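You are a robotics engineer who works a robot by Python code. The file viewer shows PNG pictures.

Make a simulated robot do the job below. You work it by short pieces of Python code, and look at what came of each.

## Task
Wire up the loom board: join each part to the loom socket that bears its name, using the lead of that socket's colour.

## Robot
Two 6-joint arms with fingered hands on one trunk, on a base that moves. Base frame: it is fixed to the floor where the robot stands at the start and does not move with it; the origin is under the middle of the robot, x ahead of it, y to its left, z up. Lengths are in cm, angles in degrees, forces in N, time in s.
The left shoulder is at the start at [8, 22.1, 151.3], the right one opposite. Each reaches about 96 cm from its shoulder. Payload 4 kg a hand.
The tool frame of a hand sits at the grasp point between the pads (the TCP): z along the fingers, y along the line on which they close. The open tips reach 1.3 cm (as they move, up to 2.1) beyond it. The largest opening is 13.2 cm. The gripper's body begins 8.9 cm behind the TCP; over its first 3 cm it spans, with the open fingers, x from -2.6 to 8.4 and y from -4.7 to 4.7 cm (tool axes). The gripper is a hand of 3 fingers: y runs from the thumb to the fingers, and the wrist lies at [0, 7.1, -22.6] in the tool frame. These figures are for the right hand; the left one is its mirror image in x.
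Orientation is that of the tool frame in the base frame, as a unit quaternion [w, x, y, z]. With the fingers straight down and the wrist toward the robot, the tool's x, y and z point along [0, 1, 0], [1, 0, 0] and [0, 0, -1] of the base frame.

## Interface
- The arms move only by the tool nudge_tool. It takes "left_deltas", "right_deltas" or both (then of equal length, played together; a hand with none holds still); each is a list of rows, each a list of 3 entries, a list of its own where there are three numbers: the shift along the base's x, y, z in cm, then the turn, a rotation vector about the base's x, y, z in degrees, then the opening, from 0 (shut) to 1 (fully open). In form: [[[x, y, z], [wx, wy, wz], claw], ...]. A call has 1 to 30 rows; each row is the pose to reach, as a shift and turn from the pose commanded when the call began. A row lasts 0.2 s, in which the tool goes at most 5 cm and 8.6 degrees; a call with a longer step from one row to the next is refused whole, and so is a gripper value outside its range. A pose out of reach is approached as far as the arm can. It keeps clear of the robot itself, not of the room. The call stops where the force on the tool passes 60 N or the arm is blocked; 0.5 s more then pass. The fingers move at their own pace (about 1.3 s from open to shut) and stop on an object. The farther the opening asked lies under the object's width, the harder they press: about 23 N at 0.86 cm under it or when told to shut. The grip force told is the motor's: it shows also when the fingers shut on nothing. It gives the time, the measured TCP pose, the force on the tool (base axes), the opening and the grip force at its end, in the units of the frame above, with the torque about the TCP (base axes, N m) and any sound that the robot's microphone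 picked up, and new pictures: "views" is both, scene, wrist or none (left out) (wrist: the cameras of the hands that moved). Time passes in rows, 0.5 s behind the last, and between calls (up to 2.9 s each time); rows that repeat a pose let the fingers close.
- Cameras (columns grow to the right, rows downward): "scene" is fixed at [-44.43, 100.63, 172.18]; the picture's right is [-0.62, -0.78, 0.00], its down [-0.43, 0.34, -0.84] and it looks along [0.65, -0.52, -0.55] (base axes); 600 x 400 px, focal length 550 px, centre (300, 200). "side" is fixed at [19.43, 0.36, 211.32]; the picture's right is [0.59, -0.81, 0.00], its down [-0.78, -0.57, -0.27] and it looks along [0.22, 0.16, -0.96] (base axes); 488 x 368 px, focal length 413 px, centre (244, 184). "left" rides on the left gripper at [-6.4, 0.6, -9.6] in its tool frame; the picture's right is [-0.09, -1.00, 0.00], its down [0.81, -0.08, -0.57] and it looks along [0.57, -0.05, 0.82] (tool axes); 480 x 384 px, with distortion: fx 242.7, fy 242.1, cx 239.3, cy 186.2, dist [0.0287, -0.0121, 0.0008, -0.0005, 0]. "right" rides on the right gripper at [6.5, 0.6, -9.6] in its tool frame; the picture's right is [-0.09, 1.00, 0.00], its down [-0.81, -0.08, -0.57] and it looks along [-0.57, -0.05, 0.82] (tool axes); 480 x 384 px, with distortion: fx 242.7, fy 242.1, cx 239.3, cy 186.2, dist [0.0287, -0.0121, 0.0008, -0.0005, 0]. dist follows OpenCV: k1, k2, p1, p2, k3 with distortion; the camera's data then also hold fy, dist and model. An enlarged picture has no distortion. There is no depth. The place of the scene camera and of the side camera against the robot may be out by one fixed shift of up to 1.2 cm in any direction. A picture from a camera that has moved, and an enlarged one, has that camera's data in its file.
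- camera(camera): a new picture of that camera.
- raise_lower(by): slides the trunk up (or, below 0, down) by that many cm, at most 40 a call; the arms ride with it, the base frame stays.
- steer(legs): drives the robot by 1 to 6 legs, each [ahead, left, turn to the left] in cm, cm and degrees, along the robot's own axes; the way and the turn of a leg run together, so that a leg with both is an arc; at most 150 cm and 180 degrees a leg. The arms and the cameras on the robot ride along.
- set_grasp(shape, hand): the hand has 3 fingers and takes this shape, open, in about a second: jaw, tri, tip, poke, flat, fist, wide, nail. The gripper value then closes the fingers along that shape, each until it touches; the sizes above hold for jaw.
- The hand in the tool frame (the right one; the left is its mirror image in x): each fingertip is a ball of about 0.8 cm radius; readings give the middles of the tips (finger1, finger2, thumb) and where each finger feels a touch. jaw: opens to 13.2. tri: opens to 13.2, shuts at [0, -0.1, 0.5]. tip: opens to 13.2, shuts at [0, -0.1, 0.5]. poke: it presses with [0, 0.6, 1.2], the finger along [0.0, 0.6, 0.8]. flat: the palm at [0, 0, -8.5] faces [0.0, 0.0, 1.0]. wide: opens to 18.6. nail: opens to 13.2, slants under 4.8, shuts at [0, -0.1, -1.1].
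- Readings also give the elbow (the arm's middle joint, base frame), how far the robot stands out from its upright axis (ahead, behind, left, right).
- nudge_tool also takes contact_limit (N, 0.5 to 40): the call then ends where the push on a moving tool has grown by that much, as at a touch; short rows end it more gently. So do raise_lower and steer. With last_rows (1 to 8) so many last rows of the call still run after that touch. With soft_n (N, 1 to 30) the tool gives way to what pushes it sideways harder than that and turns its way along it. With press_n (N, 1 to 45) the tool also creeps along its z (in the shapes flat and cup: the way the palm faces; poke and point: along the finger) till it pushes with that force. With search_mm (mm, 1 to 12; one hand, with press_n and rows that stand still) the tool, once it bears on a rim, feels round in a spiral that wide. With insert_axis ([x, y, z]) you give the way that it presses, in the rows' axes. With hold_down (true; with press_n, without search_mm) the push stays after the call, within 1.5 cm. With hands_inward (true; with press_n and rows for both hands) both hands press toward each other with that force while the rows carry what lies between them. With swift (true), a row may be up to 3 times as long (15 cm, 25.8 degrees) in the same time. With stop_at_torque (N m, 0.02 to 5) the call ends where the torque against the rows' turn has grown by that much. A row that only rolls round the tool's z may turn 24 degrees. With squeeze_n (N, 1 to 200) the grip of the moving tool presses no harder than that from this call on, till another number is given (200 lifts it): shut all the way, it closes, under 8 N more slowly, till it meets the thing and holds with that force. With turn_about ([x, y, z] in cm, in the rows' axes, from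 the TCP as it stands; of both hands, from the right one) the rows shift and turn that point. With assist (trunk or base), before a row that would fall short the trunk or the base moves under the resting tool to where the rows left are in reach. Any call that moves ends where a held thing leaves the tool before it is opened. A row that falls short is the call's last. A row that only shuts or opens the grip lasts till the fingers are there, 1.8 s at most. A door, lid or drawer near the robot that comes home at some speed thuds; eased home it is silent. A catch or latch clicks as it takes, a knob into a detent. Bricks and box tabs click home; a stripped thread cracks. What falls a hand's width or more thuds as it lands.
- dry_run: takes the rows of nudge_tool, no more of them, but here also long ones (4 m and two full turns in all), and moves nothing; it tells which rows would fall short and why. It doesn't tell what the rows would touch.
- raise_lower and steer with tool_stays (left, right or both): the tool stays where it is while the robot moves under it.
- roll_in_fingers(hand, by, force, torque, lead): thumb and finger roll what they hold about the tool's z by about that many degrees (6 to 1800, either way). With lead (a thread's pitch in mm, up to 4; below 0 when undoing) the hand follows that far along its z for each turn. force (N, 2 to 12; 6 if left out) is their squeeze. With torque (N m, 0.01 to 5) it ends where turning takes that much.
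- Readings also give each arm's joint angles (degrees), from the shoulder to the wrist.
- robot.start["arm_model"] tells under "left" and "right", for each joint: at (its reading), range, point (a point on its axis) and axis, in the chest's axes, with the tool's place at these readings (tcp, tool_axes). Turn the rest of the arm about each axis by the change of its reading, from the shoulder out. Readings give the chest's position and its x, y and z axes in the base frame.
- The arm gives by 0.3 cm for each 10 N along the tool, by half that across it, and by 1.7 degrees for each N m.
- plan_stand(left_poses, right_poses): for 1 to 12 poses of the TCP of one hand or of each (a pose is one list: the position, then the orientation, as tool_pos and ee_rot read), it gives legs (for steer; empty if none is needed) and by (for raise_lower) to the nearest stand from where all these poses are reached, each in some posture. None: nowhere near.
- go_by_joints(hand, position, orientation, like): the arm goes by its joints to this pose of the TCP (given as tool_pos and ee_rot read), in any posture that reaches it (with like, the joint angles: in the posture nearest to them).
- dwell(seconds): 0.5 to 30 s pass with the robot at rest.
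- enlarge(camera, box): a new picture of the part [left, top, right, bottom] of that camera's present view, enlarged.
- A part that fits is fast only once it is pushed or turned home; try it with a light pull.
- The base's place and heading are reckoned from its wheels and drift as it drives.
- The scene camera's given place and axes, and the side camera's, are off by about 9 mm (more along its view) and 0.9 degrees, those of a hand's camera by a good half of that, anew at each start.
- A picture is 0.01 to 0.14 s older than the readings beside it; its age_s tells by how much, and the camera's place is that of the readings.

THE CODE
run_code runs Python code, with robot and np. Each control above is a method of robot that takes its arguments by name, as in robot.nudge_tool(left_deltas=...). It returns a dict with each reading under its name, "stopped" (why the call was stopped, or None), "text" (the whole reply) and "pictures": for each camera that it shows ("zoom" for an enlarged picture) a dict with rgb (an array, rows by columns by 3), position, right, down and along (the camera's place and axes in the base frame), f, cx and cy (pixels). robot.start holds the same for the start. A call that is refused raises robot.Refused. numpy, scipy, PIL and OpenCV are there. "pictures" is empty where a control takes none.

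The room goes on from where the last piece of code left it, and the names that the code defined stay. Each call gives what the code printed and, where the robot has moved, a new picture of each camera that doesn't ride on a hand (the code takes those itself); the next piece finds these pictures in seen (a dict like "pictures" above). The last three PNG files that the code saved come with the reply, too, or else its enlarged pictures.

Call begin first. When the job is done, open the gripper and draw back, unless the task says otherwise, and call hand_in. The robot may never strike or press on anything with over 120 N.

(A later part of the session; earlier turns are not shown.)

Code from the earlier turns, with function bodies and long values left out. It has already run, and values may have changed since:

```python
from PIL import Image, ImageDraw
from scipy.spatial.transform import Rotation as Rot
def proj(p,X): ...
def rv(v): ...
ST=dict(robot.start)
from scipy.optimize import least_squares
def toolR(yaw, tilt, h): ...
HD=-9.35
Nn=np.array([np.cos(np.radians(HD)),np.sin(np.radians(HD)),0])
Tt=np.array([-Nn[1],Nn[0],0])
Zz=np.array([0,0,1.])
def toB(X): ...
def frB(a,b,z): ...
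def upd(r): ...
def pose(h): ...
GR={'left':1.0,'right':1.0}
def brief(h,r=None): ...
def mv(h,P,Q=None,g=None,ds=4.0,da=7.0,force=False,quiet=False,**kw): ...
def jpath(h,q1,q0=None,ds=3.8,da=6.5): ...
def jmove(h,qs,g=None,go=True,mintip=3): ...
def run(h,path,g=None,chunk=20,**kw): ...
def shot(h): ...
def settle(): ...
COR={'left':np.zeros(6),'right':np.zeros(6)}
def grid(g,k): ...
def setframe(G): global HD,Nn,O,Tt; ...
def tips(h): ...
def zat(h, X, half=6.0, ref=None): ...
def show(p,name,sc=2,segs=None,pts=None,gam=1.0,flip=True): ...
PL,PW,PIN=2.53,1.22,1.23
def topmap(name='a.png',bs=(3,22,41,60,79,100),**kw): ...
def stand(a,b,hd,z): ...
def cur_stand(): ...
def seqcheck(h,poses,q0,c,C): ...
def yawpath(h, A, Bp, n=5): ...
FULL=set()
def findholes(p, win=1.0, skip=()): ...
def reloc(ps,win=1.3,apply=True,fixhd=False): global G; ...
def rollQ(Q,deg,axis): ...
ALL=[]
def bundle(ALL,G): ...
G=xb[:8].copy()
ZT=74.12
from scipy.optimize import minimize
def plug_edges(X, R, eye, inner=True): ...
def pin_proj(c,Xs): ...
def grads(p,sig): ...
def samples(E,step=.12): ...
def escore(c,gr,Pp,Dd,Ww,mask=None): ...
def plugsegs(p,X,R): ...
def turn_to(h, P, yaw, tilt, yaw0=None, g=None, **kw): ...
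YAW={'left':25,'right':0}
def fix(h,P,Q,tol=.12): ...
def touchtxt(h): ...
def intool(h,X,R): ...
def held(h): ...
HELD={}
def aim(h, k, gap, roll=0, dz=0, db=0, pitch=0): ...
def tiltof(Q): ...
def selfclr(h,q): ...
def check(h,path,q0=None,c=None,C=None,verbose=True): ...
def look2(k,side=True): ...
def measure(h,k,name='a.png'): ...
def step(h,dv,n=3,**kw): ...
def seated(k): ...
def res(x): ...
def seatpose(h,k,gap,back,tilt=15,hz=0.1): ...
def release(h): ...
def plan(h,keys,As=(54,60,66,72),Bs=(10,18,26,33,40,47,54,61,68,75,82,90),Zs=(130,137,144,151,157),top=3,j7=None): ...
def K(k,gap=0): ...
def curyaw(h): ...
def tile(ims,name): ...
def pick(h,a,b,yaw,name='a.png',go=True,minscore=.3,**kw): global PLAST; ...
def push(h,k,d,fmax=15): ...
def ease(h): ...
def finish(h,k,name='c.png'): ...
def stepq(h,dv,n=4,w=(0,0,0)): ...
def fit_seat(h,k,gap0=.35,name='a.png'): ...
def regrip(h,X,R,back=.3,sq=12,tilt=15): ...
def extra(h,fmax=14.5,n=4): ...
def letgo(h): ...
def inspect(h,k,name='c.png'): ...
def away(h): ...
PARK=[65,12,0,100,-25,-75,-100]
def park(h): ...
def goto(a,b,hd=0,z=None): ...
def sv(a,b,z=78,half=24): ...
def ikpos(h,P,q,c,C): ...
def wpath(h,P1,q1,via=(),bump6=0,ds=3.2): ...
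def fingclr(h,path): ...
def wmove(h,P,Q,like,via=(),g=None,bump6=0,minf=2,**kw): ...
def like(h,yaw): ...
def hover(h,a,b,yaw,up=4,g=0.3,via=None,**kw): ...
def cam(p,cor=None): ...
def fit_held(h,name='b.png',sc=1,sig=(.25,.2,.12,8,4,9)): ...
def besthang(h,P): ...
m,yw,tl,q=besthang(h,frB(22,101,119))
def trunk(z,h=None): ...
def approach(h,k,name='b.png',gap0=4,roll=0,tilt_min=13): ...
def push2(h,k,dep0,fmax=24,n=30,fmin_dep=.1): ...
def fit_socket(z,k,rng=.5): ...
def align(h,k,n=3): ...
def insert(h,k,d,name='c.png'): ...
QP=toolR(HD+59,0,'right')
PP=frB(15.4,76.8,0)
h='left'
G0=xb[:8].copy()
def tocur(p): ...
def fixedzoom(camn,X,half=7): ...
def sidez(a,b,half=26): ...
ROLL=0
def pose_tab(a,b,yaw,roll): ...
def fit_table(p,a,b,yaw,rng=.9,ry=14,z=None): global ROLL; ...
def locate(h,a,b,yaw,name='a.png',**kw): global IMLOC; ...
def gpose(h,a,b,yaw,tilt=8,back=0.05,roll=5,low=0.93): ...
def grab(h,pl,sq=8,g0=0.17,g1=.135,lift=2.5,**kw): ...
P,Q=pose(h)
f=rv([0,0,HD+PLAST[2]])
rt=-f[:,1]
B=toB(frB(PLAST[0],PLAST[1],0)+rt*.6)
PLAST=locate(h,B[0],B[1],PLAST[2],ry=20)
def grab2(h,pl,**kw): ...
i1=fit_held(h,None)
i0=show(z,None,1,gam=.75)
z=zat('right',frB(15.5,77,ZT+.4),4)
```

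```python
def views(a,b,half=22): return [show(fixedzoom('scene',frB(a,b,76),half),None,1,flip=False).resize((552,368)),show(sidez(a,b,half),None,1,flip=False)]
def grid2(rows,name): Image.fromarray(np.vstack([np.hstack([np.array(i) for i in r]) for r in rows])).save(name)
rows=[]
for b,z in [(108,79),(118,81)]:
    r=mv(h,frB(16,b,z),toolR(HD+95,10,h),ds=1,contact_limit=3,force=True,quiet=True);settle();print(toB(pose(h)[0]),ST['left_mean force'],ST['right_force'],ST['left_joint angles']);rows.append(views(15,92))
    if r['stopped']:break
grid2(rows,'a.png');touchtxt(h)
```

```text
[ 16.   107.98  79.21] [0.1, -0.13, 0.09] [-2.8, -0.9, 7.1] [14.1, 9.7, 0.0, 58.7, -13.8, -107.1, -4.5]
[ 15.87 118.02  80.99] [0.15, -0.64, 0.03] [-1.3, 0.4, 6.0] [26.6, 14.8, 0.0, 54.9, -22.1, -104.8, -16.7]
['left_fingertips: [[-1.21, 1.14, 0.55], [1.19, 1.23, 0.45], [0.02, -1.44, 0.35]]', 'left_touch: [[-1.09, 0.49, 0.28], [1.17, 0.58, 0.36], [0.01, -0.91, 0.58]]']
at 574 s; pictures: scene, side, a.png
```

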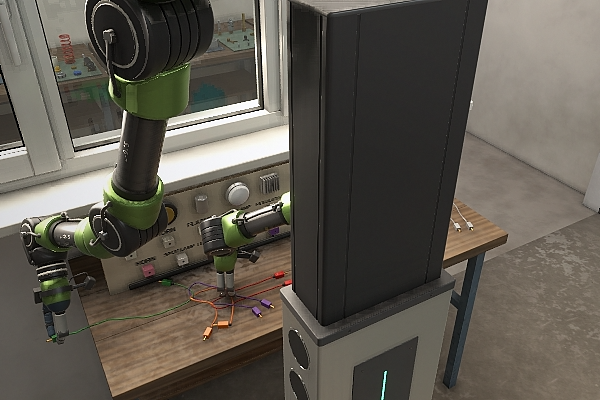

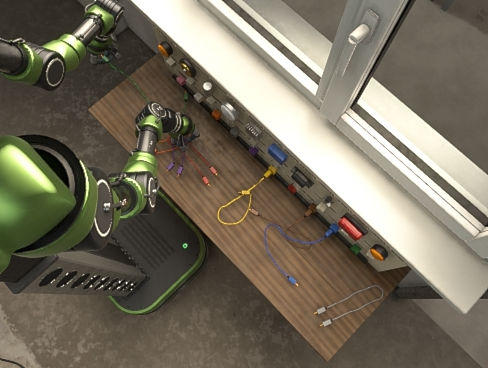

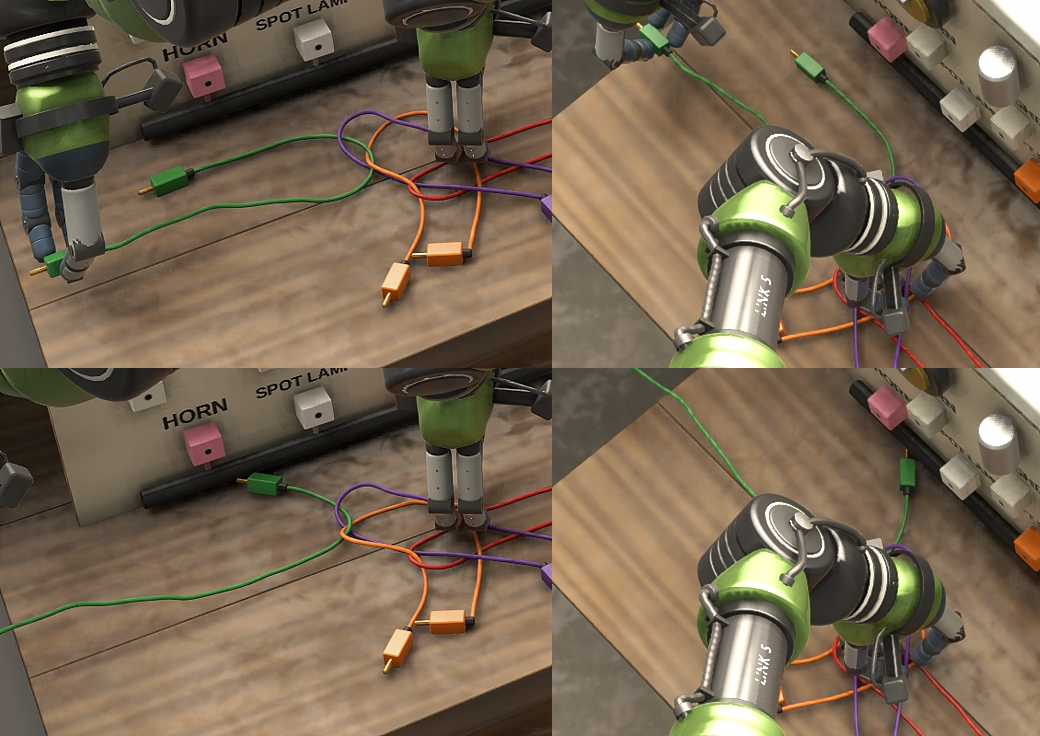

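```python
rows=[]
for b,z in [(126,84),(134,88)]:
    r=mv(h,frB(17,b,z),toolR(HD+92,12,h),ds=.8,contact_limit=3,force=True,quiet=True);settle();print(toB(pose(h)[0]),ST['left_mean force'],ST['right_force'],ST['left_joint angles']);rows.append(views(15,92)[0])
    if r['stopped']:break
tile(rows,'a.png');touchtxt(h)
```

```text
[ 17.07 126.01  84.02] [-0.04, -0.23, -0.02] [-0.6, -0.2, 8.0] [34.9, 16.7, 0.0, 57.5, -29.9, -103.4, -27.9]
[ 17.03 134.09  87.91] [-0.06, 0.4, -0.03] [-1.3, -1.2, 8.1] [42.4, 24.3, 0.0, 53.1, -33.5, -102.3, -35.8]
['left_fingertips: [[-1.21, 1.14, 0.55], [1.19, 1.23, 0.45], [0.02, -1.44, 0.35]]', 'left_touch: [[-1.08, 0.54, 0.34], [1.24, 0.56, 0.41], [-0.04, -0.91, 0.49]]']
at 583 s; pictures: scene, side, a.png
```

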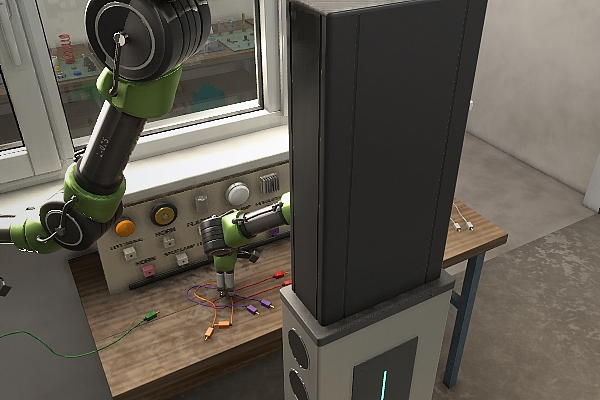

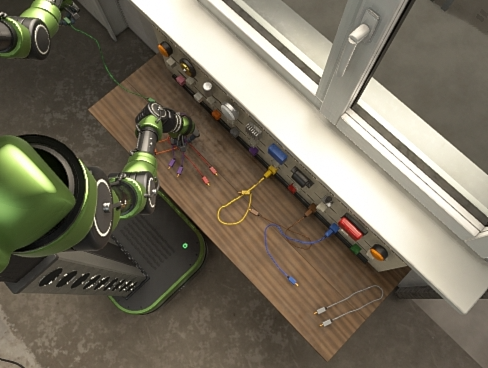

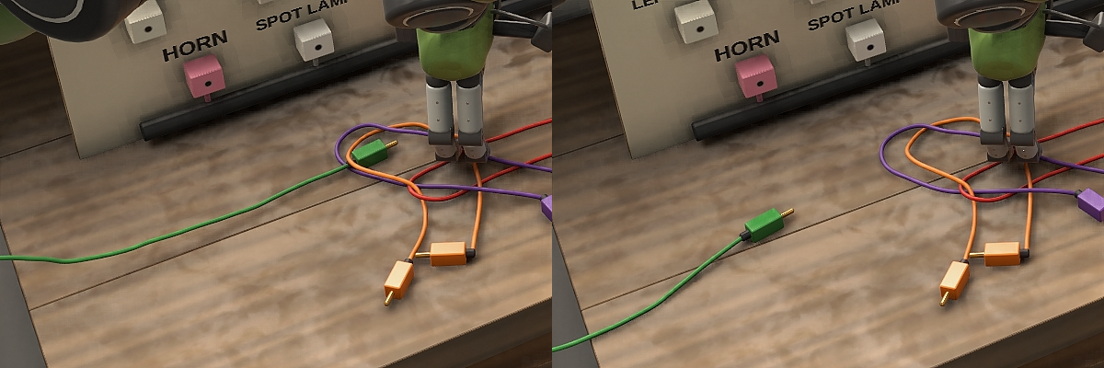

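```python
P,Q=pose('right');mv('right',P+[0,0,6],Q,ds=1,force=True,quiet=True)
wmove('right',frB(20,55,96),toolR(HD+10,15,'right'),like('right',10))
jmove('right',[[20,0,0,100,-25,-75,-100],PARK],.3)
m,yw,tl,q=besthang(h,frB(19,100,124))
wmove(h,frB(19,100,124),toolR(HD+yw,tl,h),q,via=[frB(17,124,102),frB(17,110,116)],ds=1.5);upd(robot.dwell(seconds=3));touchtxt(h)
tile(views(18,100,28),'a.png')
o=plan('left',[(20,11,90,0,20),K('B9',6),K('B9')],Bs=(-14,-7,0,7,14))
```

```text
tip clr -0.1 n 23
Traceback (most recent call last):
  File "code96", line 4, in <module>
    jmove('right',[[20,0,0,100,-25,-75,-100],PARK],.3)
    ~~~~~^^^^^^^^^^^^^^^^^^^^^^^^^^^^^^^^^^^^^^^^^^^^^
  File "code22", line 10, in jmove
    if not ck['ok'] or tc<mintip: raise RuntimeError('bad')
                                  ^^^^^^^^^^^^^^^^^^^^^^^^^
RuntimeError: bad
at 587 s; pictures: scene, side
```

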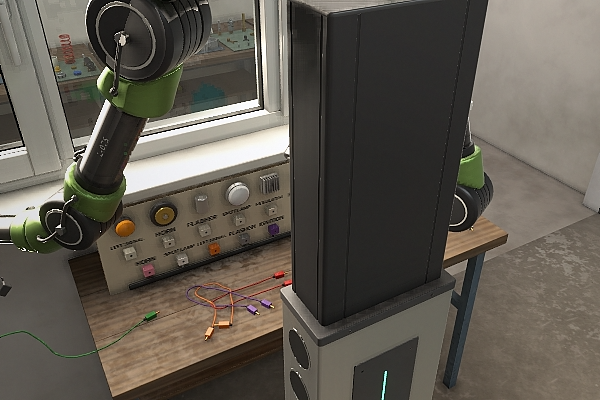

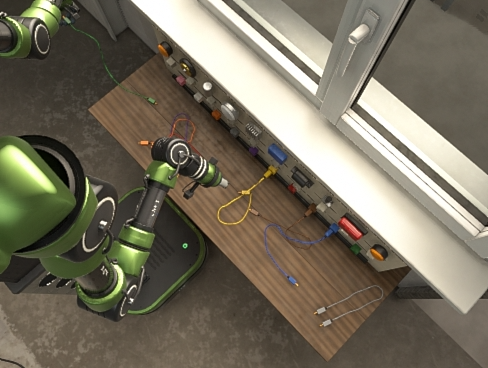

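```python
PARK=[70,5,0,100,-25,-90,-100]
def park(h):
    q0=np.array(ST[h+'_joint angles'])
    for j2,j4,j6 in [(-8,100,-100),(-12,105,-105),(-4,90,-100),(-14,95,-105)]:
        qs=[[q0[0],min(q0[1],j2),0,max(q0[3],j4),-25,j6,-100],[20,j2,0,j4,-25,j6,-100],PARK] if q0[0]<20 else [PARK]
        path=[];qq=None
        for q in qs: path+=jpath(h,q,qq);qq=q
        ck=check(h,path,verbose=False);fc=fingclr(h,path);zmin=min(P[2] for P,Q in path)
        if ck['ok'] and fc>3.5 and ck['self']>-.3 and zmin>min(88,pose(h)[0][2]-1):
            run(h,path,.3);YAW[h]=0;YAW[h]=curyaw(h);return
    raise RuntimeError(f'no park path {ck} {fc}')
park('right')
m,yw,tl,q=besthang(h,frB(19,100,124))
wmove(h,frB(19,100,124),toolR(HD+yw,tl,h),q,via=[frB(17,124,102),frB(17,110,116)],ds=1.5);upd(robot.dwell(seconds=3));touchtxt(h)
tile(views(18,100,28),'a.png')
o=plan('left',[(20,11,90,0,20),K('B9',6),K('B9')],Bs=(-14,-7,0,7,14))
```

```text
[(6, -60, 65, [56.0, -16.0, 0.0, 141.0, 65.0, -88.0, -158.0]), (-1, 30, 65, [-36.0, -24.0, 0.0, 147.0, -83.0, -116.0, -45.0]), (-1, -60, 50, [49.0, -13.0, 0.0, 148.0, 50.0, -94.0, -156.0])]
check left: err 0.01 margin 6 jump 11 arm 8.7 body 12.4 self 3.4 q [  56.  -16.    0.  141.   65.  -88. -158.]
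['left_fingertips: [[-1.21, 1.14, 0.55], [1.19, 1.23, 0.45], [0.02, -1.44, 0.35]]', 'left_touch: [[-1.1, 0.5, 0.4], [1.17, 0.57, 0.33], [-0.02, -0.81, 0.5]]']
left (25, (72, -14, 0, 144), [-6.0, -2.0, 0.0, 106.0, -42.0, -90.0, -82.0], [-4.0, 30.0, 0.0, 46.0, -43.0, -73.0, -69.0])
left (19, (72, -7, 0, 144), [-17.0, 1.0, 0.0, 103.0, -44.0, -96.0, -74.0], [-11.0, 33.0, 0.0, 42.0, -43.0, -76.0, -63.0])
left (17, (66, 0, 0, 151), [-31.0, -4.0, 0.0, 96.0, -44.0, -98.0, -56.0], [-20.0, 32.0, 0.0, 29.0, -44.0, -73.0, -47.0])
at 606 s; pictures: scene, side, a.png
```

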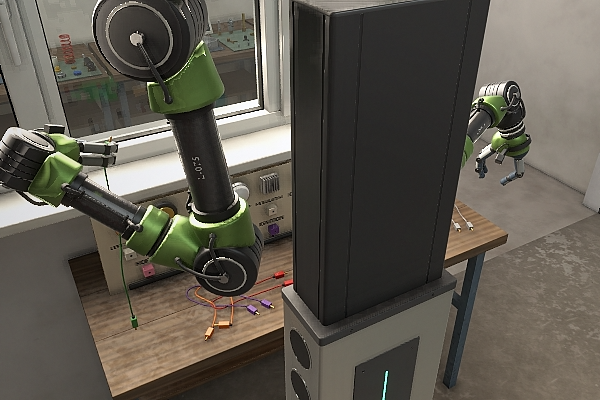

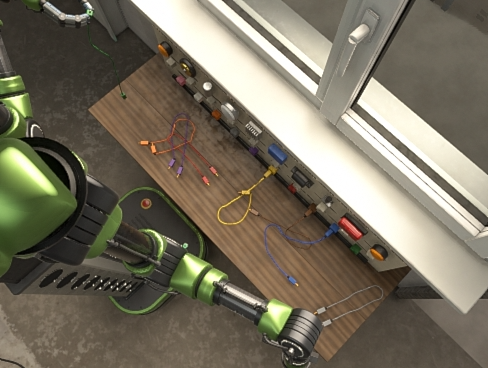

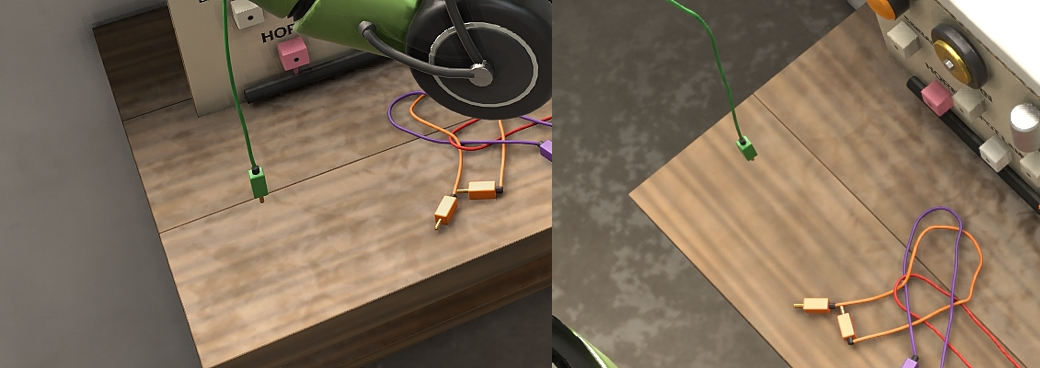

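```python
trunk(158);goto(67,73);goto(68,-9);upd(robot.dwell(seconds=3));brief(h)
m,yw,tl,q=besthang(h,frB(17,11,123))
wmove(h,frB(17,11,123),toolR(HD+yw,tl,h),q,ds=1);upd(robot.dwell(seconds=6));touchtxt(h)
tile(views(18,14,25),'a.png')
```

```text
stand [ 67.   72.9  -0.1 157.8]
stand [ 68.2  -9.3   0.1 157.8]
left P [ 25.21  -6.73 127.95] B [ 31.45  17.99 127.95] F [-0.2, 0.8, -0.3] w 1.17 gf 7.9 stop None
[(21, -60, 65, [24.0, -9.0, 0.0, 126.0, 46.0, -61.0, -149.0]), (16, -60, 50, [19.0, -5.0, 0.0, 131.0, 28.0, -72.0, -144.0]), (16, -60, 20, [2.0, 7.0, 0.0, 131.0, -4.0, -94.0, -147.0])]
check left: err 0.00 margin 7 jump 3 arm 28.9 body 24.8 self 3.9 q [  24.   -9.    0.  126.   46.  -61. -149.]
['left_fingertips: [[-1.19, 1.13, 0.5], [1.15, 1.26, 0.44], [-0.02, -1.55, 0.33]]', 'left_touch: [[-1.15, 0.5, 0.4], [1.2, 0.58, 0.3], [0.0, -0.82, 0.48]]']
at 628 s; pictures: scene, side, a.png
```

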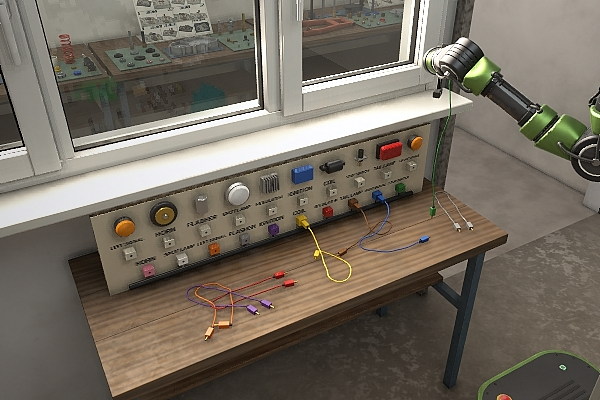

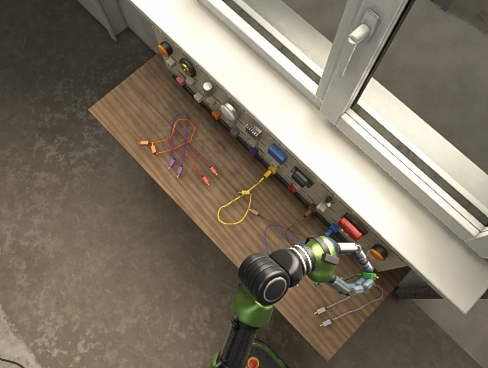

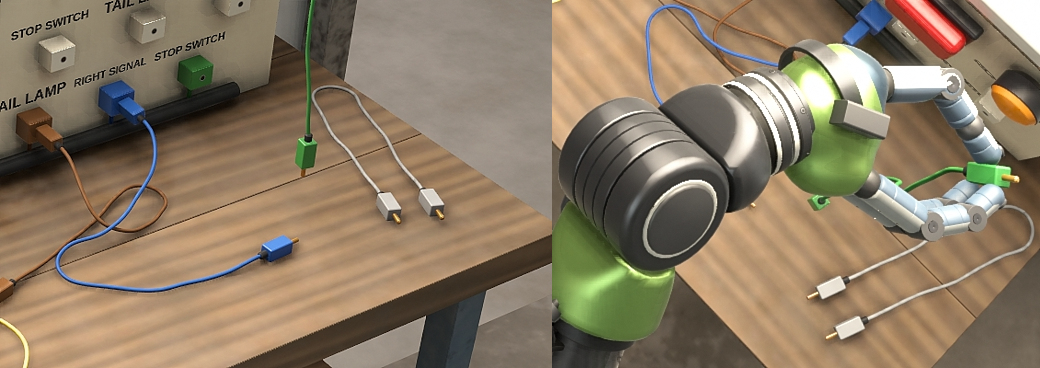

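```python
P,Q=pose(h);mv(h,frB(16.5,11,116.5),Q,ds=1,force=True,quiet=True)
wmove(h,frB(20,7,95),toolR(HD-10,25,h),like(h,-10),via=[frB(22,10.5,111),frB(25,9,104),frB(23,7,99)],ds=1.5)
wmove(h,frB(14,12,85),toolR(HD,20,h),like(h,0),ds=1.5);trunk(146,h);settle()
s1=shot(h);reloc([s1]);show(s1,'a.png',1,pts=[grid(G,k) for k in('B9','T9','T8')],gam=.8)
d=approach(h,'B9',roll=0)
```

```text
reloc [ 0.15 -0.27  0.77  0.06] {'T7': 0.3, 'T8': 0.2, 'T9': 0.1}
held fit [-0.06 -0.    0.09 -3.52 -1.19  1.79] score 0.66 in tool [ 0.16 -0.14  0.58] axis [0.99 0.02 0.1 ]
meas: gap 1.42 db -0.01 dz 0.02 yaw -1.3 pitch 3.8 | plug 0.64 ring 0.98 shift 0.03 0.04
meas: gap 0.52 db 0.05 dz 0.11 yaw 0.1 pitch 2.8 | plug 0.64 ring 0.98 shift 0.06 0.01
meas: gap 0.54 db -0.02 dz -0.10 yaw 0.1 pitch 3.2 | plug 0.63 ring 0.98 shift 0.01 0.03
meas: gap 0.47 db 0.00 dz 0.04 yaw 0.1 pitch 2.9 | plug 0.64 ring 0.98 shift -0.04 0.02
tilt 8.6 q [-5.2, 22.7, 0.0, 56.7, -32.8, -78.1, -72.9]
at 649 s; pictures: scene, side, a.png, b.png
```

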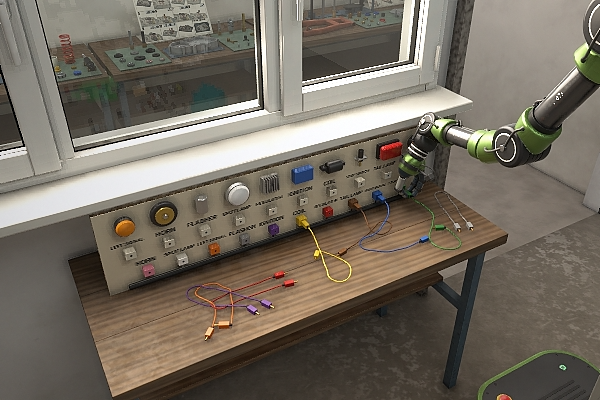

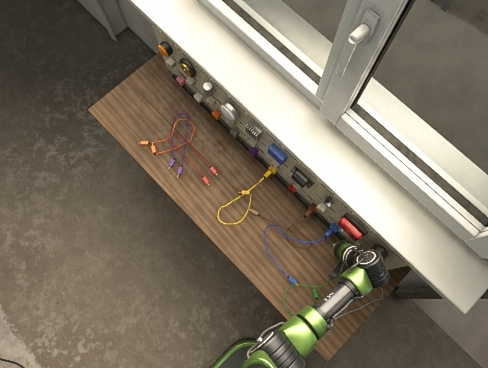

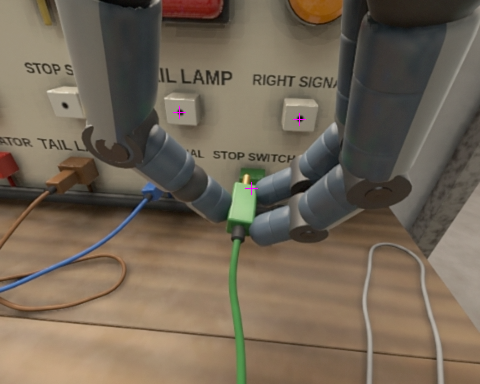

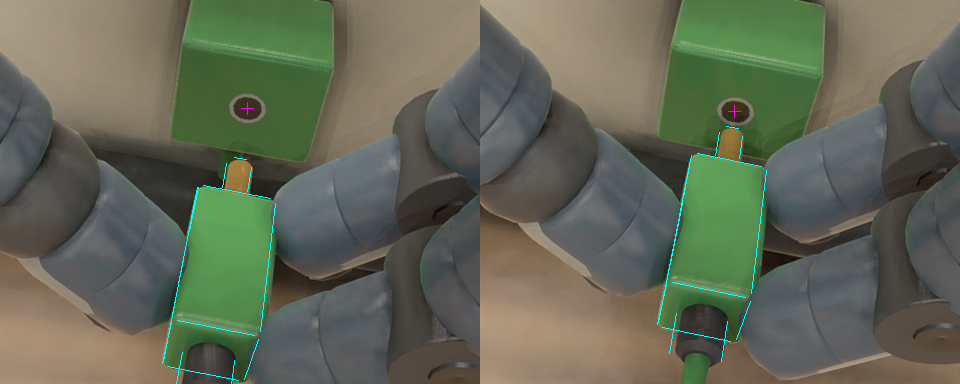

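```python
ok=insert(h,'B9',d)
```

```text
B9 0.03:1 0.06:3 0.09:7 0.11:9 0.13:11 0.31:11 0.50:12 0.64:11 0.92:8 Flat -1.5 0.2 T [ 0.1  -0.48  0.04] NO SNAP
seat B9: gap 0.28 roll -4 pitch -5.9 yaw -5.0 shift -0.05 0.09 score 0.34
regrip err [0.07 0.06 0.11] F [0.21, 0.07, -0.02] w 0.02
['left_fingertips: [[-1.22, 0.34, 0.39], [1.18, 0.2, 0.43], [-0.06, -0.34, 0.2]]']
B9 1.17:0 1.17:1 1.20:5 1.21:7 1.27:10 1.27:13 1.28:16 1.28:18 Flat -0.8 1.3 T [-0.03  0.02 -0.07] NO SNAP
seat B9: gap 0.11 roll 3 pitch -2.2 yaw 2.5 shift 0.04 0.01 score 0.34
regrip err [-0.15 -0.24 -0.07] F [-0.49, 0.0, -0.07] w 0.0
['left_fingertips: [[-1.15, 0.34, 0.41], [1.18, 0.26, 0.42], [0.01, -0.28, 0.18]]']
B9 1.17:1 1.20:5 1.19:7 1.11:11 1.11:13 1.13:16 1.13:18 Flat -0.7 -0.5 T [-0.    0.15 -0.01] NO SNAP
seat B9: gap 0.21 roll 2 pitch -3.7 yaw 2.8 shift 0.02 -0.10 score 0.31
at 701 s; pictures: scene, side, c.png
```

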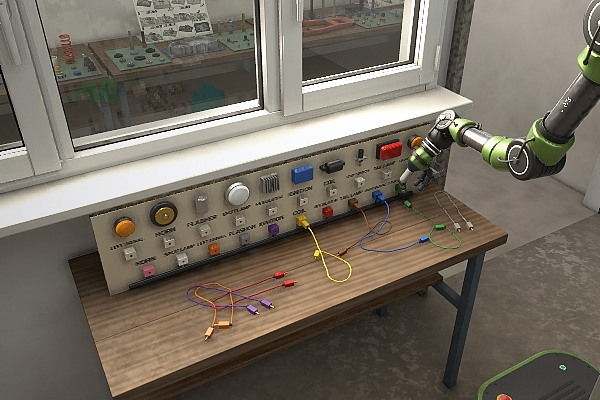

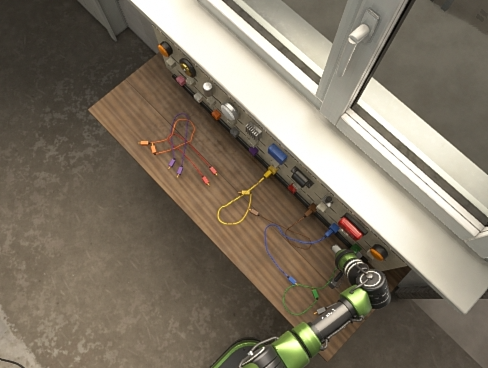

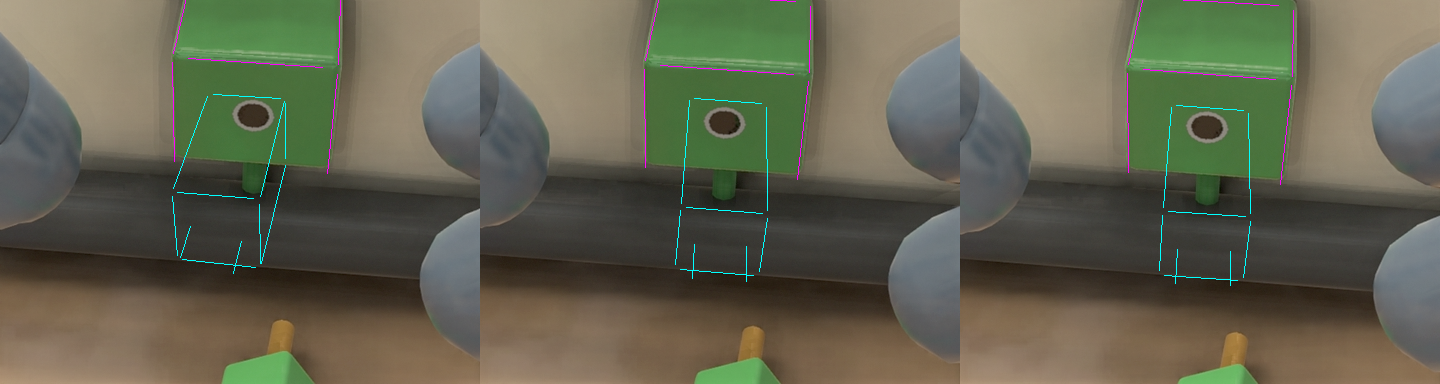

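```python
away(h);CAL3=[]
for (a,b,z,yaw,tilt,roll) in [(14,14,85,0,35,0),(13,14,85,0,60,0),(14,12,89,0,40,30),(14,16,89,0,40,-35),(14,10,82,-30,25,0),(15,14,82,30,25,0),(14,12,81,0,8,0),(10,13,83,0,30,0),(12,24,86,-10,30,0)]:
    try:
        wmove(h,frB(a,b,z),rollQ(toolR(HD+yaw,tilt,h),roll,Nn),like(h,yaw),g=1,minf=1.5);settle();s=shot(h);s['holes']=findholes(s,.7);print(list(s['holes']))
        if len(s['holes'])>1: CAL3.append(s)
    except (RuntimeError,AssertionError) as e: print(str(e)[:80])
ALL2=ALL+[(c,2,[(k,*v[:2]) for k,v in c['holes'].items()]) for c in CAL3]
def bundle(ALL,Gs):
    ns=len(Gs)
    def gs(x,s): return np.r_[x[17+3*s:20+3*s],x[:5]]
    def res(x):
        cs={'left':x[5:11],'right':x[11:17]};e=[];pn=x[17+3*ns:].reshape(-1,6)
        for i,(c,s,ob) in enumerate(ALL):
            cc=cam(c,cs[c['h']]+pn[i]);g=gs(x,s)
            e+=list(np.ravel(np.atleast_2d(proj(cc,np.array([grid(g,k) for k,u,v in ob])))-np.array([o[1:] for o in ob]))/.25)
        return np.r_[e,x[5:8]/.4,x[11:14]/.4,x[8:11]/.5,x[14:17]/.5,np.ravel(pn/[.05,.05,.05,.08,.08,.08])]
    x0=np.r_[G[3:],COR['left'],COR['right'],np.ravel([g[:3] for g in Gs]),np.zeros(6*len(ALL))]
    s=least_squares(res,x0,loss='soft_l1',f_scale=2);x=s.x;sd=np.sqrt(np.diag(np.linalg.inv(s.jac.T@s.jac)))
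    print(x[:5],'\nL',x[5:11],sd[5:11],'\nR',x[11:17],sd[11:17],x[17:17+3*ns],'rms',np.sqrt((s.fun**2).mean()));return x
print('old',COR,G);xc=bundle(ALL2,[G0,G0,G])
```

```text
['B6', 'B9', 'T8', 'T9']
['B9', 'T8', 'T9']
['B6', 'B9', 'T6', 'T7', 'T8', 'T9']
['B9', 'T6', 'T7', 'T8', 'T9']
['B9', 'T9']
['B9', 'T6', 'T7', 'T8']
['B9', 'T7', 'T8', 'T9']
['B9', 'T8', 'T9']
['B6', 'B9', 'T6', 'T7', 'T8']
old {'left': array([ 0.21, -0.06, -0.39, -0.4 ,  0.3 , -0.02]), 'right': array([-0.44,  0.73, -0.24, -0.2 ,  0.47,  0.03])} [-8.99 58.42 23.61  9.18 79.14 86.13  9.98  0.  ]
[ 9.19 79.25 86.25  9.99  0.  ] 
L [ 0.24 -0.06 -0.44 -0.61  0.18 -0.01] [0.06 0.05 0.05 0.08 0.08 0.04] 
R [-0.38  0.77 -0.37 -0.31  0.37  0.06] [0.06 0.05 0.05 0.09 0.08 0.04] [-9.6  58.91 22.44 -9.56 58.92 22.47 -8.74 58.31 23.66] rms 0.5041044177224018
at 724 s; pictures: scene, side
```

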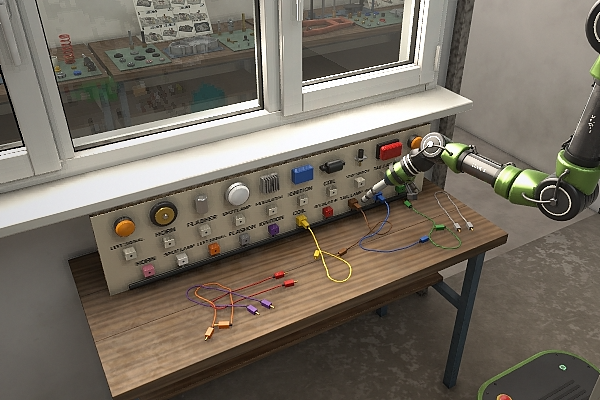

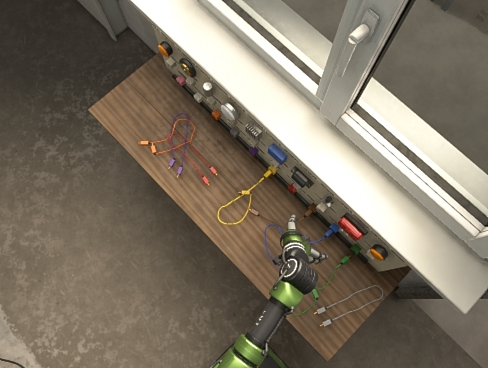

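```python
COR['left']=xc[5:11].copy();COR['right']=xc[11:17].copy();G=np.r_[xc[23:26],xc[:5]];setframe(G);ZT=74.2
wmove(h,frB(11,11,81),toolR(HD,15,h),like(h,0),g=.3,minf=1);settle()
PLAST=locate(h,6.5,10.5,0,rng=1.5,ry=25)
show(shot(h),'b.png',1,gam=.75)
```

```text
plug a 5.82 b 10.64 yaw -5.1 roll -31 score 0.76
at 726 s; pictures: scene, side, a.png, b.png
```

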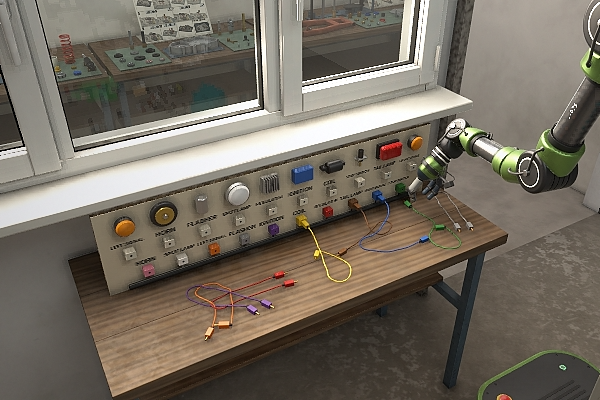

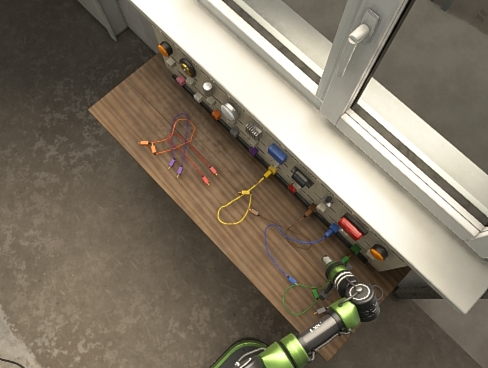

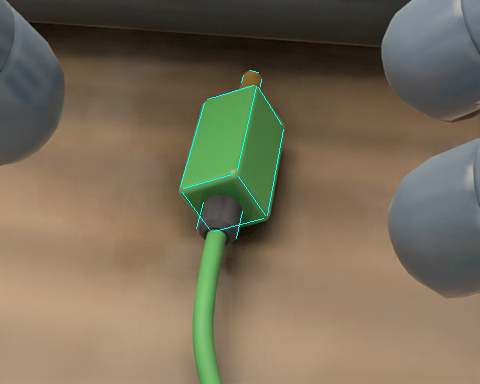

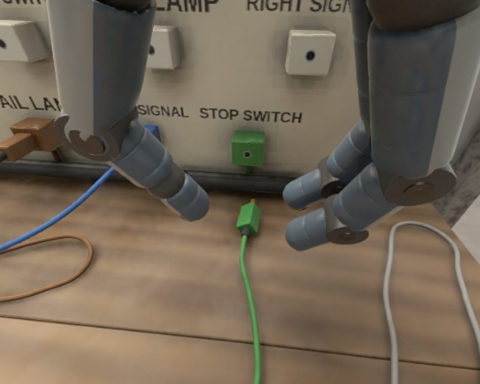

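```python
grab2(h,PLAST,g0=.19,g1=.165,tilt=11,roll=3,back=.1,low=.9);i0=fit_held(h,None)
P,Q=pose(h);mv(h,P-Nn*4+Zz*1,ds=1,force=True,quiet=True);upd(robot.dwell(seconds=5));touchtxt(h);i1=fit_held(h,None);tile([i0,i1],'a.png')
```

```text
plug a 5.86 b 10.64 yaw -5.1 roll 55 score 0.72
tips over table [0.92 1.3  0.97] err(tool) [0.08 0.04 0.07] F [-0.6   0.57  2.98]
F [0.43, -1.22, 2.86] w 1.14
w 1.09 gf 5.6
['left_fingertips: [[-1.25, 1.42, 0.44], [1.2, 1.22, 0.45], [-0.01, -1.4, 0.45]]', 'left_touch: [[-1.18, 0.82, 0.57], [1.11, 0.59, 0.54], [0.0, -0.75, 0.27]]']
held fit [ 0.   -0.09  0.09 24.09  1.39  1.43] score 0.65 in tool [-0.06  0.06  0.71] axis [ 0.98 -0.03  0.18]
['left_fingertips: [[-1.25, 1.42, 0.44], [1.2, 1.22, 0.45], [-0.01, -1.4, 0.45]]', 'left_touch: [[-1.16, 0.71, 0.55], [1.14, 0.64, 0.62], [0.02, -0.67, 0.3]]']
held fit [-0.01  0.    0.    0.26 -0.17 -0.23] score 0.70 in tool [-0.07  0.06  0.71] axis [ 0.98 -0.03  0.18]
at 743 s; pictures: scene, side, a.png
```

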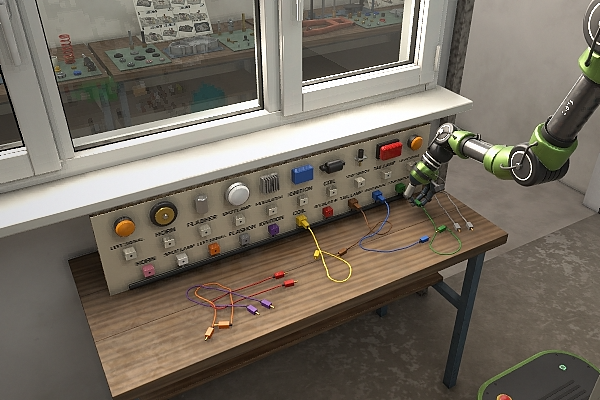

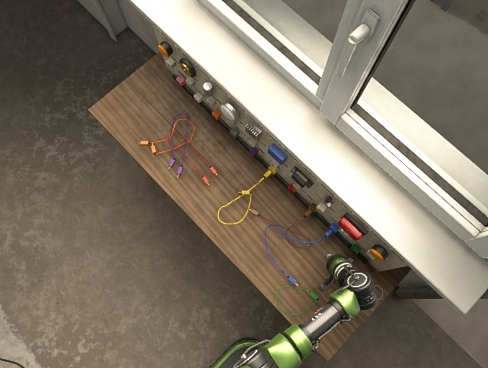

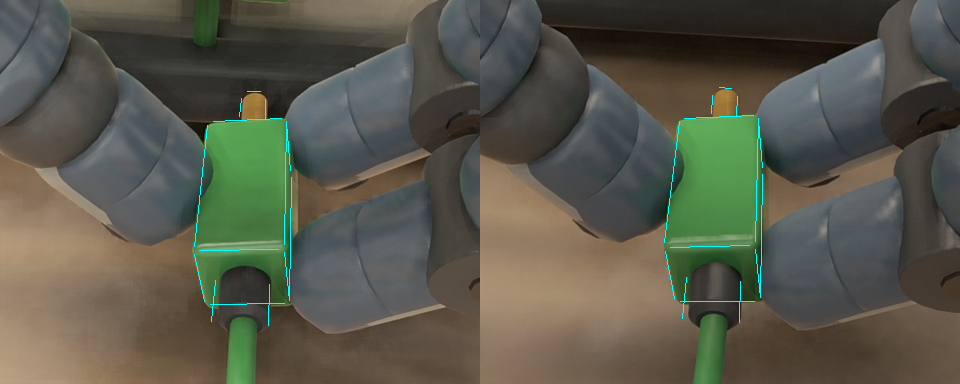

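```python
def aim(h,k,gap,roll=0,dz=0,db=0,pitch=0):
    t,R=HELD[h];Q=rv(Nn*roll)@toolR(HD,10,h);ax=Q@R[:,0];want=rv(Tt*-pitch)@Nn
    w=np.cross(ax,want);Q=Rot.from_rotvec(w/max(np.linalg.norm(w),1e-9)*np.arccos(np.clip(ax@want,-1,1))).as_matrix()@Q
    X=grid(G,k)+dz*Zz+db*Tt-gap*Nn-want*(PL/2+PIN);return X-Q@t,Q
def touch(h,k,d,name='c.png',flim=4.0):
    P0=pose(h)[0];gap=d@Nn;stepq(h,.8*(d-gap*Nn)+Nn*(gap-.25));log=[];F=np.zeros(3)
    for i in range(10):
        lat=F-(F@Nn)*Nn;F,s=stepq(h,Nn*.12+np.clip(lat*.025,-.05,.05));dep=(pose(h)[0]-P0)@Nn-gap;log.append(f'{dep:.2f}:{-F@Nn:.1f}')
        if -F@Nn>flim or s or dep>.5:break
    print('touch',' '.join(log),s);z=zat(h,grid(G,k)-.3*Nn,1.2);im=show(z,name,1,gam=.7);return dep,im
d=approach(h,'B9',name='a.png',tilt_min=12);dep,im=touch(h,'B9',d)
```

```text
held fit [-0.01  0.02 -0.    0.24  0.06  0.3 ] score 0.73 in tool [-0.08  0.06  0.69] axis [ 0.98 -0.03  0.17]
meas: gap 1.09 db 0.05 dz 0.09 yaw 0.0 pitch 1.3 | plug 0.67 ring 0.98 shift 0.11 0.01
meas: gap 0.49 db 0.00 dz -0.09 yaw -0.1 pitch 3.2 | plug 0.65 ring 0.98 shift 0.18 0.01
meas: gap 0.56 db -0.06 dz 0.08 yaw -0.0 pitch 1.4 | plug 0.66 ring 0.98 shift -0.01 0.02
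meas: gap 0.69 db -0.03 dz -0.06 yaw -0.1 pitch 1.2 | plug 0.66 ring 0.98 shift 0.00 0.02
tilt 11.9 q [-9.0, 20.8, 0.0, 58.0, -42.4, -77.4, -68.9]
touch -0.06:0.3 -0.05:0.4 0.10:1.1 0.28:1.6 0.41:3.0 0.40:3.7 0.42:3.1 0.47:5.8 []
at 760 s; pictures: scene, side, a.png, c.png
```

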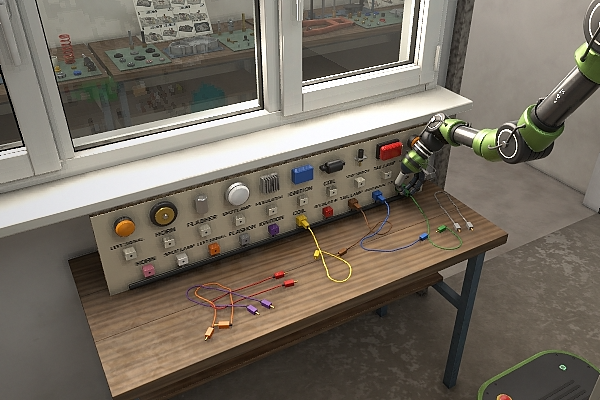

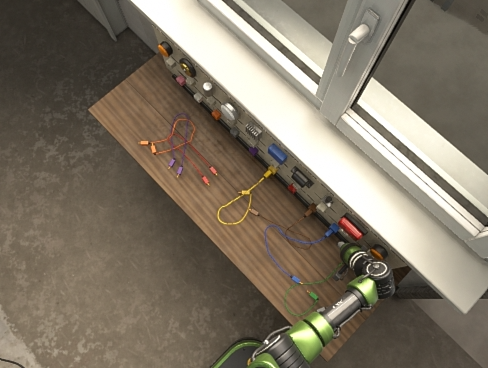

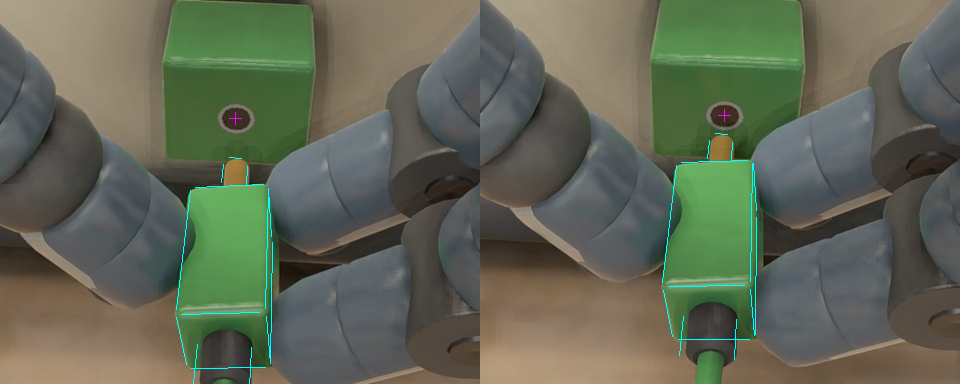

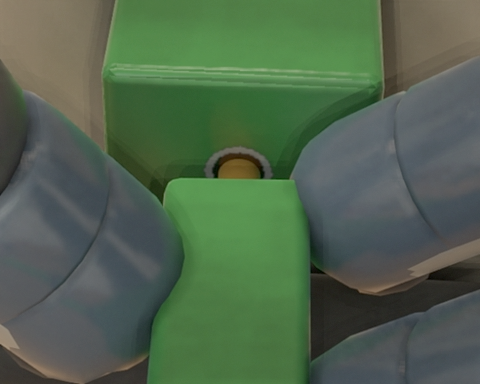

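```python
def seat(h,k,dep,name='c.png',pre=[]):
    run(h,[pose(h)],0.0,squeeze_n=13);t0=HELD[h][0].copy();ims=list(pre)
    ok,dep=push2(h,k,dep,fmax=13.5,fmin_dep=-1)
    if not ok:
        im=fit_held(h,None,sig=(.4,.25,.15,10,6,10));slip=np.linalg.norm(HELD[h][0]-t0)
        if dep-slip<.42: tile(ims+[im],name);print('too shallow, still held',dep,slip);return False
    for tr in range(3):
        if ok: extra(h,n=2)
        letgo(h);X,R,gp,im=inspect(h,k,None);ims.append(im)
        if ok or SEATSC<.5 or tr==2: break
        regrip(h,X,R,back=.35+.1*tr)
        if ST[h+'_width']<.45: break
        ok,dep=push2(h,k,PIN-gp,fmax=18,fmin_dep=-1)
    tile(ims[-3:],name)
    if ok: FULL.add(k);away(h)
    return ok
def fit_seat(h,k,gap0=.35,name='a.png'):
    global SEATSC
    z=zat(h,grid(G,k)-1.5*Nn,3.5);c=cam(z);s=c['f']/((grid(G,k)-c['position'])@c['along']);sig=np.array([.15,.15,.4,25,5,6])
    def boxE(Xs):
        hw,hs=1.24,1.1;E=[];f=lambda a,b,z_:Xs+Nn*a+Tt*b+Zz*z_
        for sb in(-1,1): E+=[(f(0,sb*hw,-1),f(0,sb*hw,1),1.),(f(.1,sb*hw,hs),f(1.9,sb*hw,hs),1.)]
        E+=[(f(0,-1,hs),f(0,1,hs),1.),(f(2.0,-1,hs),f(2.0,1,hs),.7)];return E
    def XR(x):
        Xs=grid(G,k)+Tt*x[0]+Zz*x[1];R=np.c_[Nn,Tt,Zz]@rv([0,x[4],x[5]])@rv([x[3],0,0]);return Xs,Xs+Nn*.3-R[:,0]*(.3+gap0+x[2]+PL/2),R
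    def sc(x,gr):
        Xs,X,R=XR(x);E=[e for e in plug_edges(X,R,c['position']) if e[2] not in(1.2,2.)]
        return escore(c,gr,*samples(E)),escore(c,gr,*samples(boxE(Xs)))
    x=np.zeros(6)
    for lv,bl in enumerate((.08,.04,.02)):
        gr=grads(z,max(.8,bl*s));f=lambda x:-np.mean(sc(x,gr))+.004*((x/sig)**2).sum()
        st=[x] if lv else [x+np.array([db,0,dg,ro,0,0]) for db in(-.15,.15) for dg in(-.25,.2) for ro in(-25,0,25)]
        r=min([minimize(f,x0,method='Nelder-Mead',options=dict(initial_simplex=x0+np.r_[np.zeros((1,6)),np.diag(sig*.4)],xatol=.01,fatol=2e-4,maxfev=300)) for x0 in st],key=lambda r:r.fun);x=r.x
    Xs,X,R=XR(x);SEATSC=sc(x,gr)[0]+.15;print(f'seat {k}: gap {gap0+x[2]:.2f} roll {x[3]:.0f} pitch {-x[4]:.1f} yaw {x[5]:.1f} shift {x[0]:.2f} {x[1]:.2f} scores',np.round(sc(x,gr),2))
    im=show(z,name,1,gam=.7,segs=[(a,b,(0,255,255)) for a,b,w in plug_edges(X,R,c['position']) if w not in(1.2,2.)]+[(a,b,(255,0,255)) for a,b,w in boxE(Xs)]);return X,R,gap0+x[2],im
ok=seat(h,'B9',dep)
```

```text
B9 0.51:8 0.52:10 0.64:13 0.64:15 Flat -0.6 1.6 T [-0.01  0.09 -0.11] NO SNAP
held fit [-0.14  0.1  -0.02  0.76 -0.46  3.3 ] score 0.55 in tool [-0.22  0.03  0.54] axis [ 0.99 -0.03  0.13]
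seat B9: gap 0.62 roll -8 pitch -1.8 yaw 0.1 shift -0.01 0.08 scores [0.62 0.6 ]
regrip err [-0.12 -0.09 -0.06] F [0.32, 0.73, -0.03] w 0.92
['left_fingertips: [[-1.23, 1.16, 0.42], [1.23, 1.13, 0.54], [-0.03, -1.32, 0.42]]', 'left_touch: [[-0.85, 0.73, 0.44], [1.15, 0.67, 0.54], [-0.03, -0.75, 0.37]]']
B9 0.63:3 0.66:5 0.58:7 0.66:8 0.70:10 0.94:11 0.97:13 0.97:15 0.98:18 1.04:20 Flat -1.6 2.2 T [-0.03  0.12 -0.23] NO SNAP
seat B9: gap 0.21 roll -8 pitch -0.8 yaw 1.9 shift 0.07 0.02 scores [0.61 0.62]
regrip err [-0.06 -0.03  0.17] F [0.21, 0.16, -0.2] w 0.94
['left_fingertips: [[-1.22, 1.11, 0.46], [1.24, 1.17, 0.52], [-0.01, -1.39, 0.33]]', 'left_touch: [[-0.86, 0.74, 0.49], [1.08, 0.75, 0.55], [0.01, -0.63, 0.45]]']
B9 1.03:1 1.06:5 1.05:7 1.00:9['heard: snap'] Flat -1.1 1.2 T [ 0.06  0.01 -0.06] SNAP
extra 0.03:11 0.04:13
seat B9: gap 0.16 roll -10 pitch -1.7 yaw 1.0 shift 0.02 0.03 scores [0.61 0.61]
at 809 s; pictures: scene, side, c.png
```

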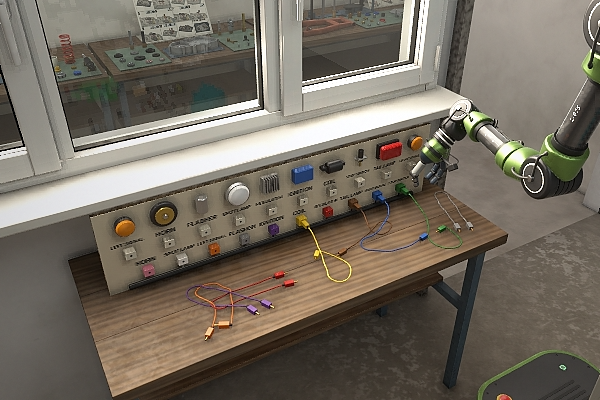

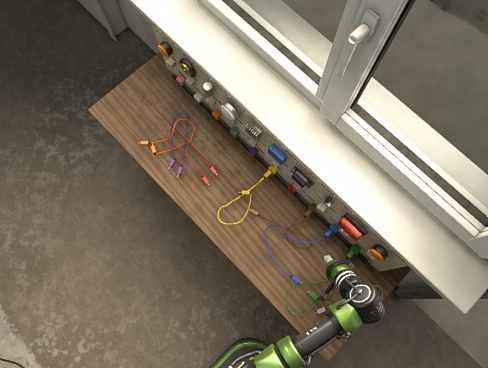

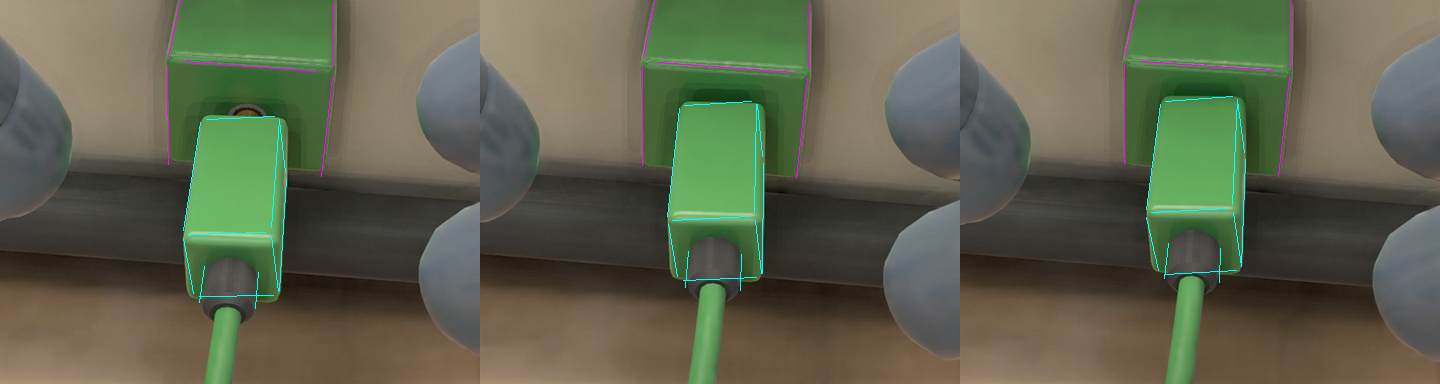

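```python
import inspect as _i
def seat(h,k,dep,name='c.png',pre=[]):
    run(h,[pose(h)],0.0,squeeze_n=13);t0=HELD[h][0].copy();ims=list(pre)
    ok,dep=push2(h,k,dep,fmax=13.5,fmin_dep=-1)
    if not ok:
        im=fit_held(h,None,sig=(.4,.25,.15,10,6,10));slip=abs(HELD[h][0][0]-t0[0])
        if dep-slip<.42: tile(ims+[im],name);print('too shallow, still held',dep,slip);return False
    for tr in range(3):
        if ok: extra(h,n=2)
        letgo(h);X,R,gp,im=inspect(h,k,None)
        if ok or SEATSC<.5 or tr==2: break
        regrip(h,X,R,back=.5+.1*tr)
        if ST[h+'_width']<.4: break
        ok,dep=push2(h,k,PIN-gp,fmax=17,fmin_dep=-1)
    tile(ims+[im],name)
    if ok: FULL.add(k);away(h)
    return ok
wmove(h,frB(26,45,98),toolR(HD+20,15,h),like(h,20))
topmap(bs=(3,22,41),br=(-8,58),ppc=14)
```

```text
at 812 s; pictures: scene, side, a.png
```

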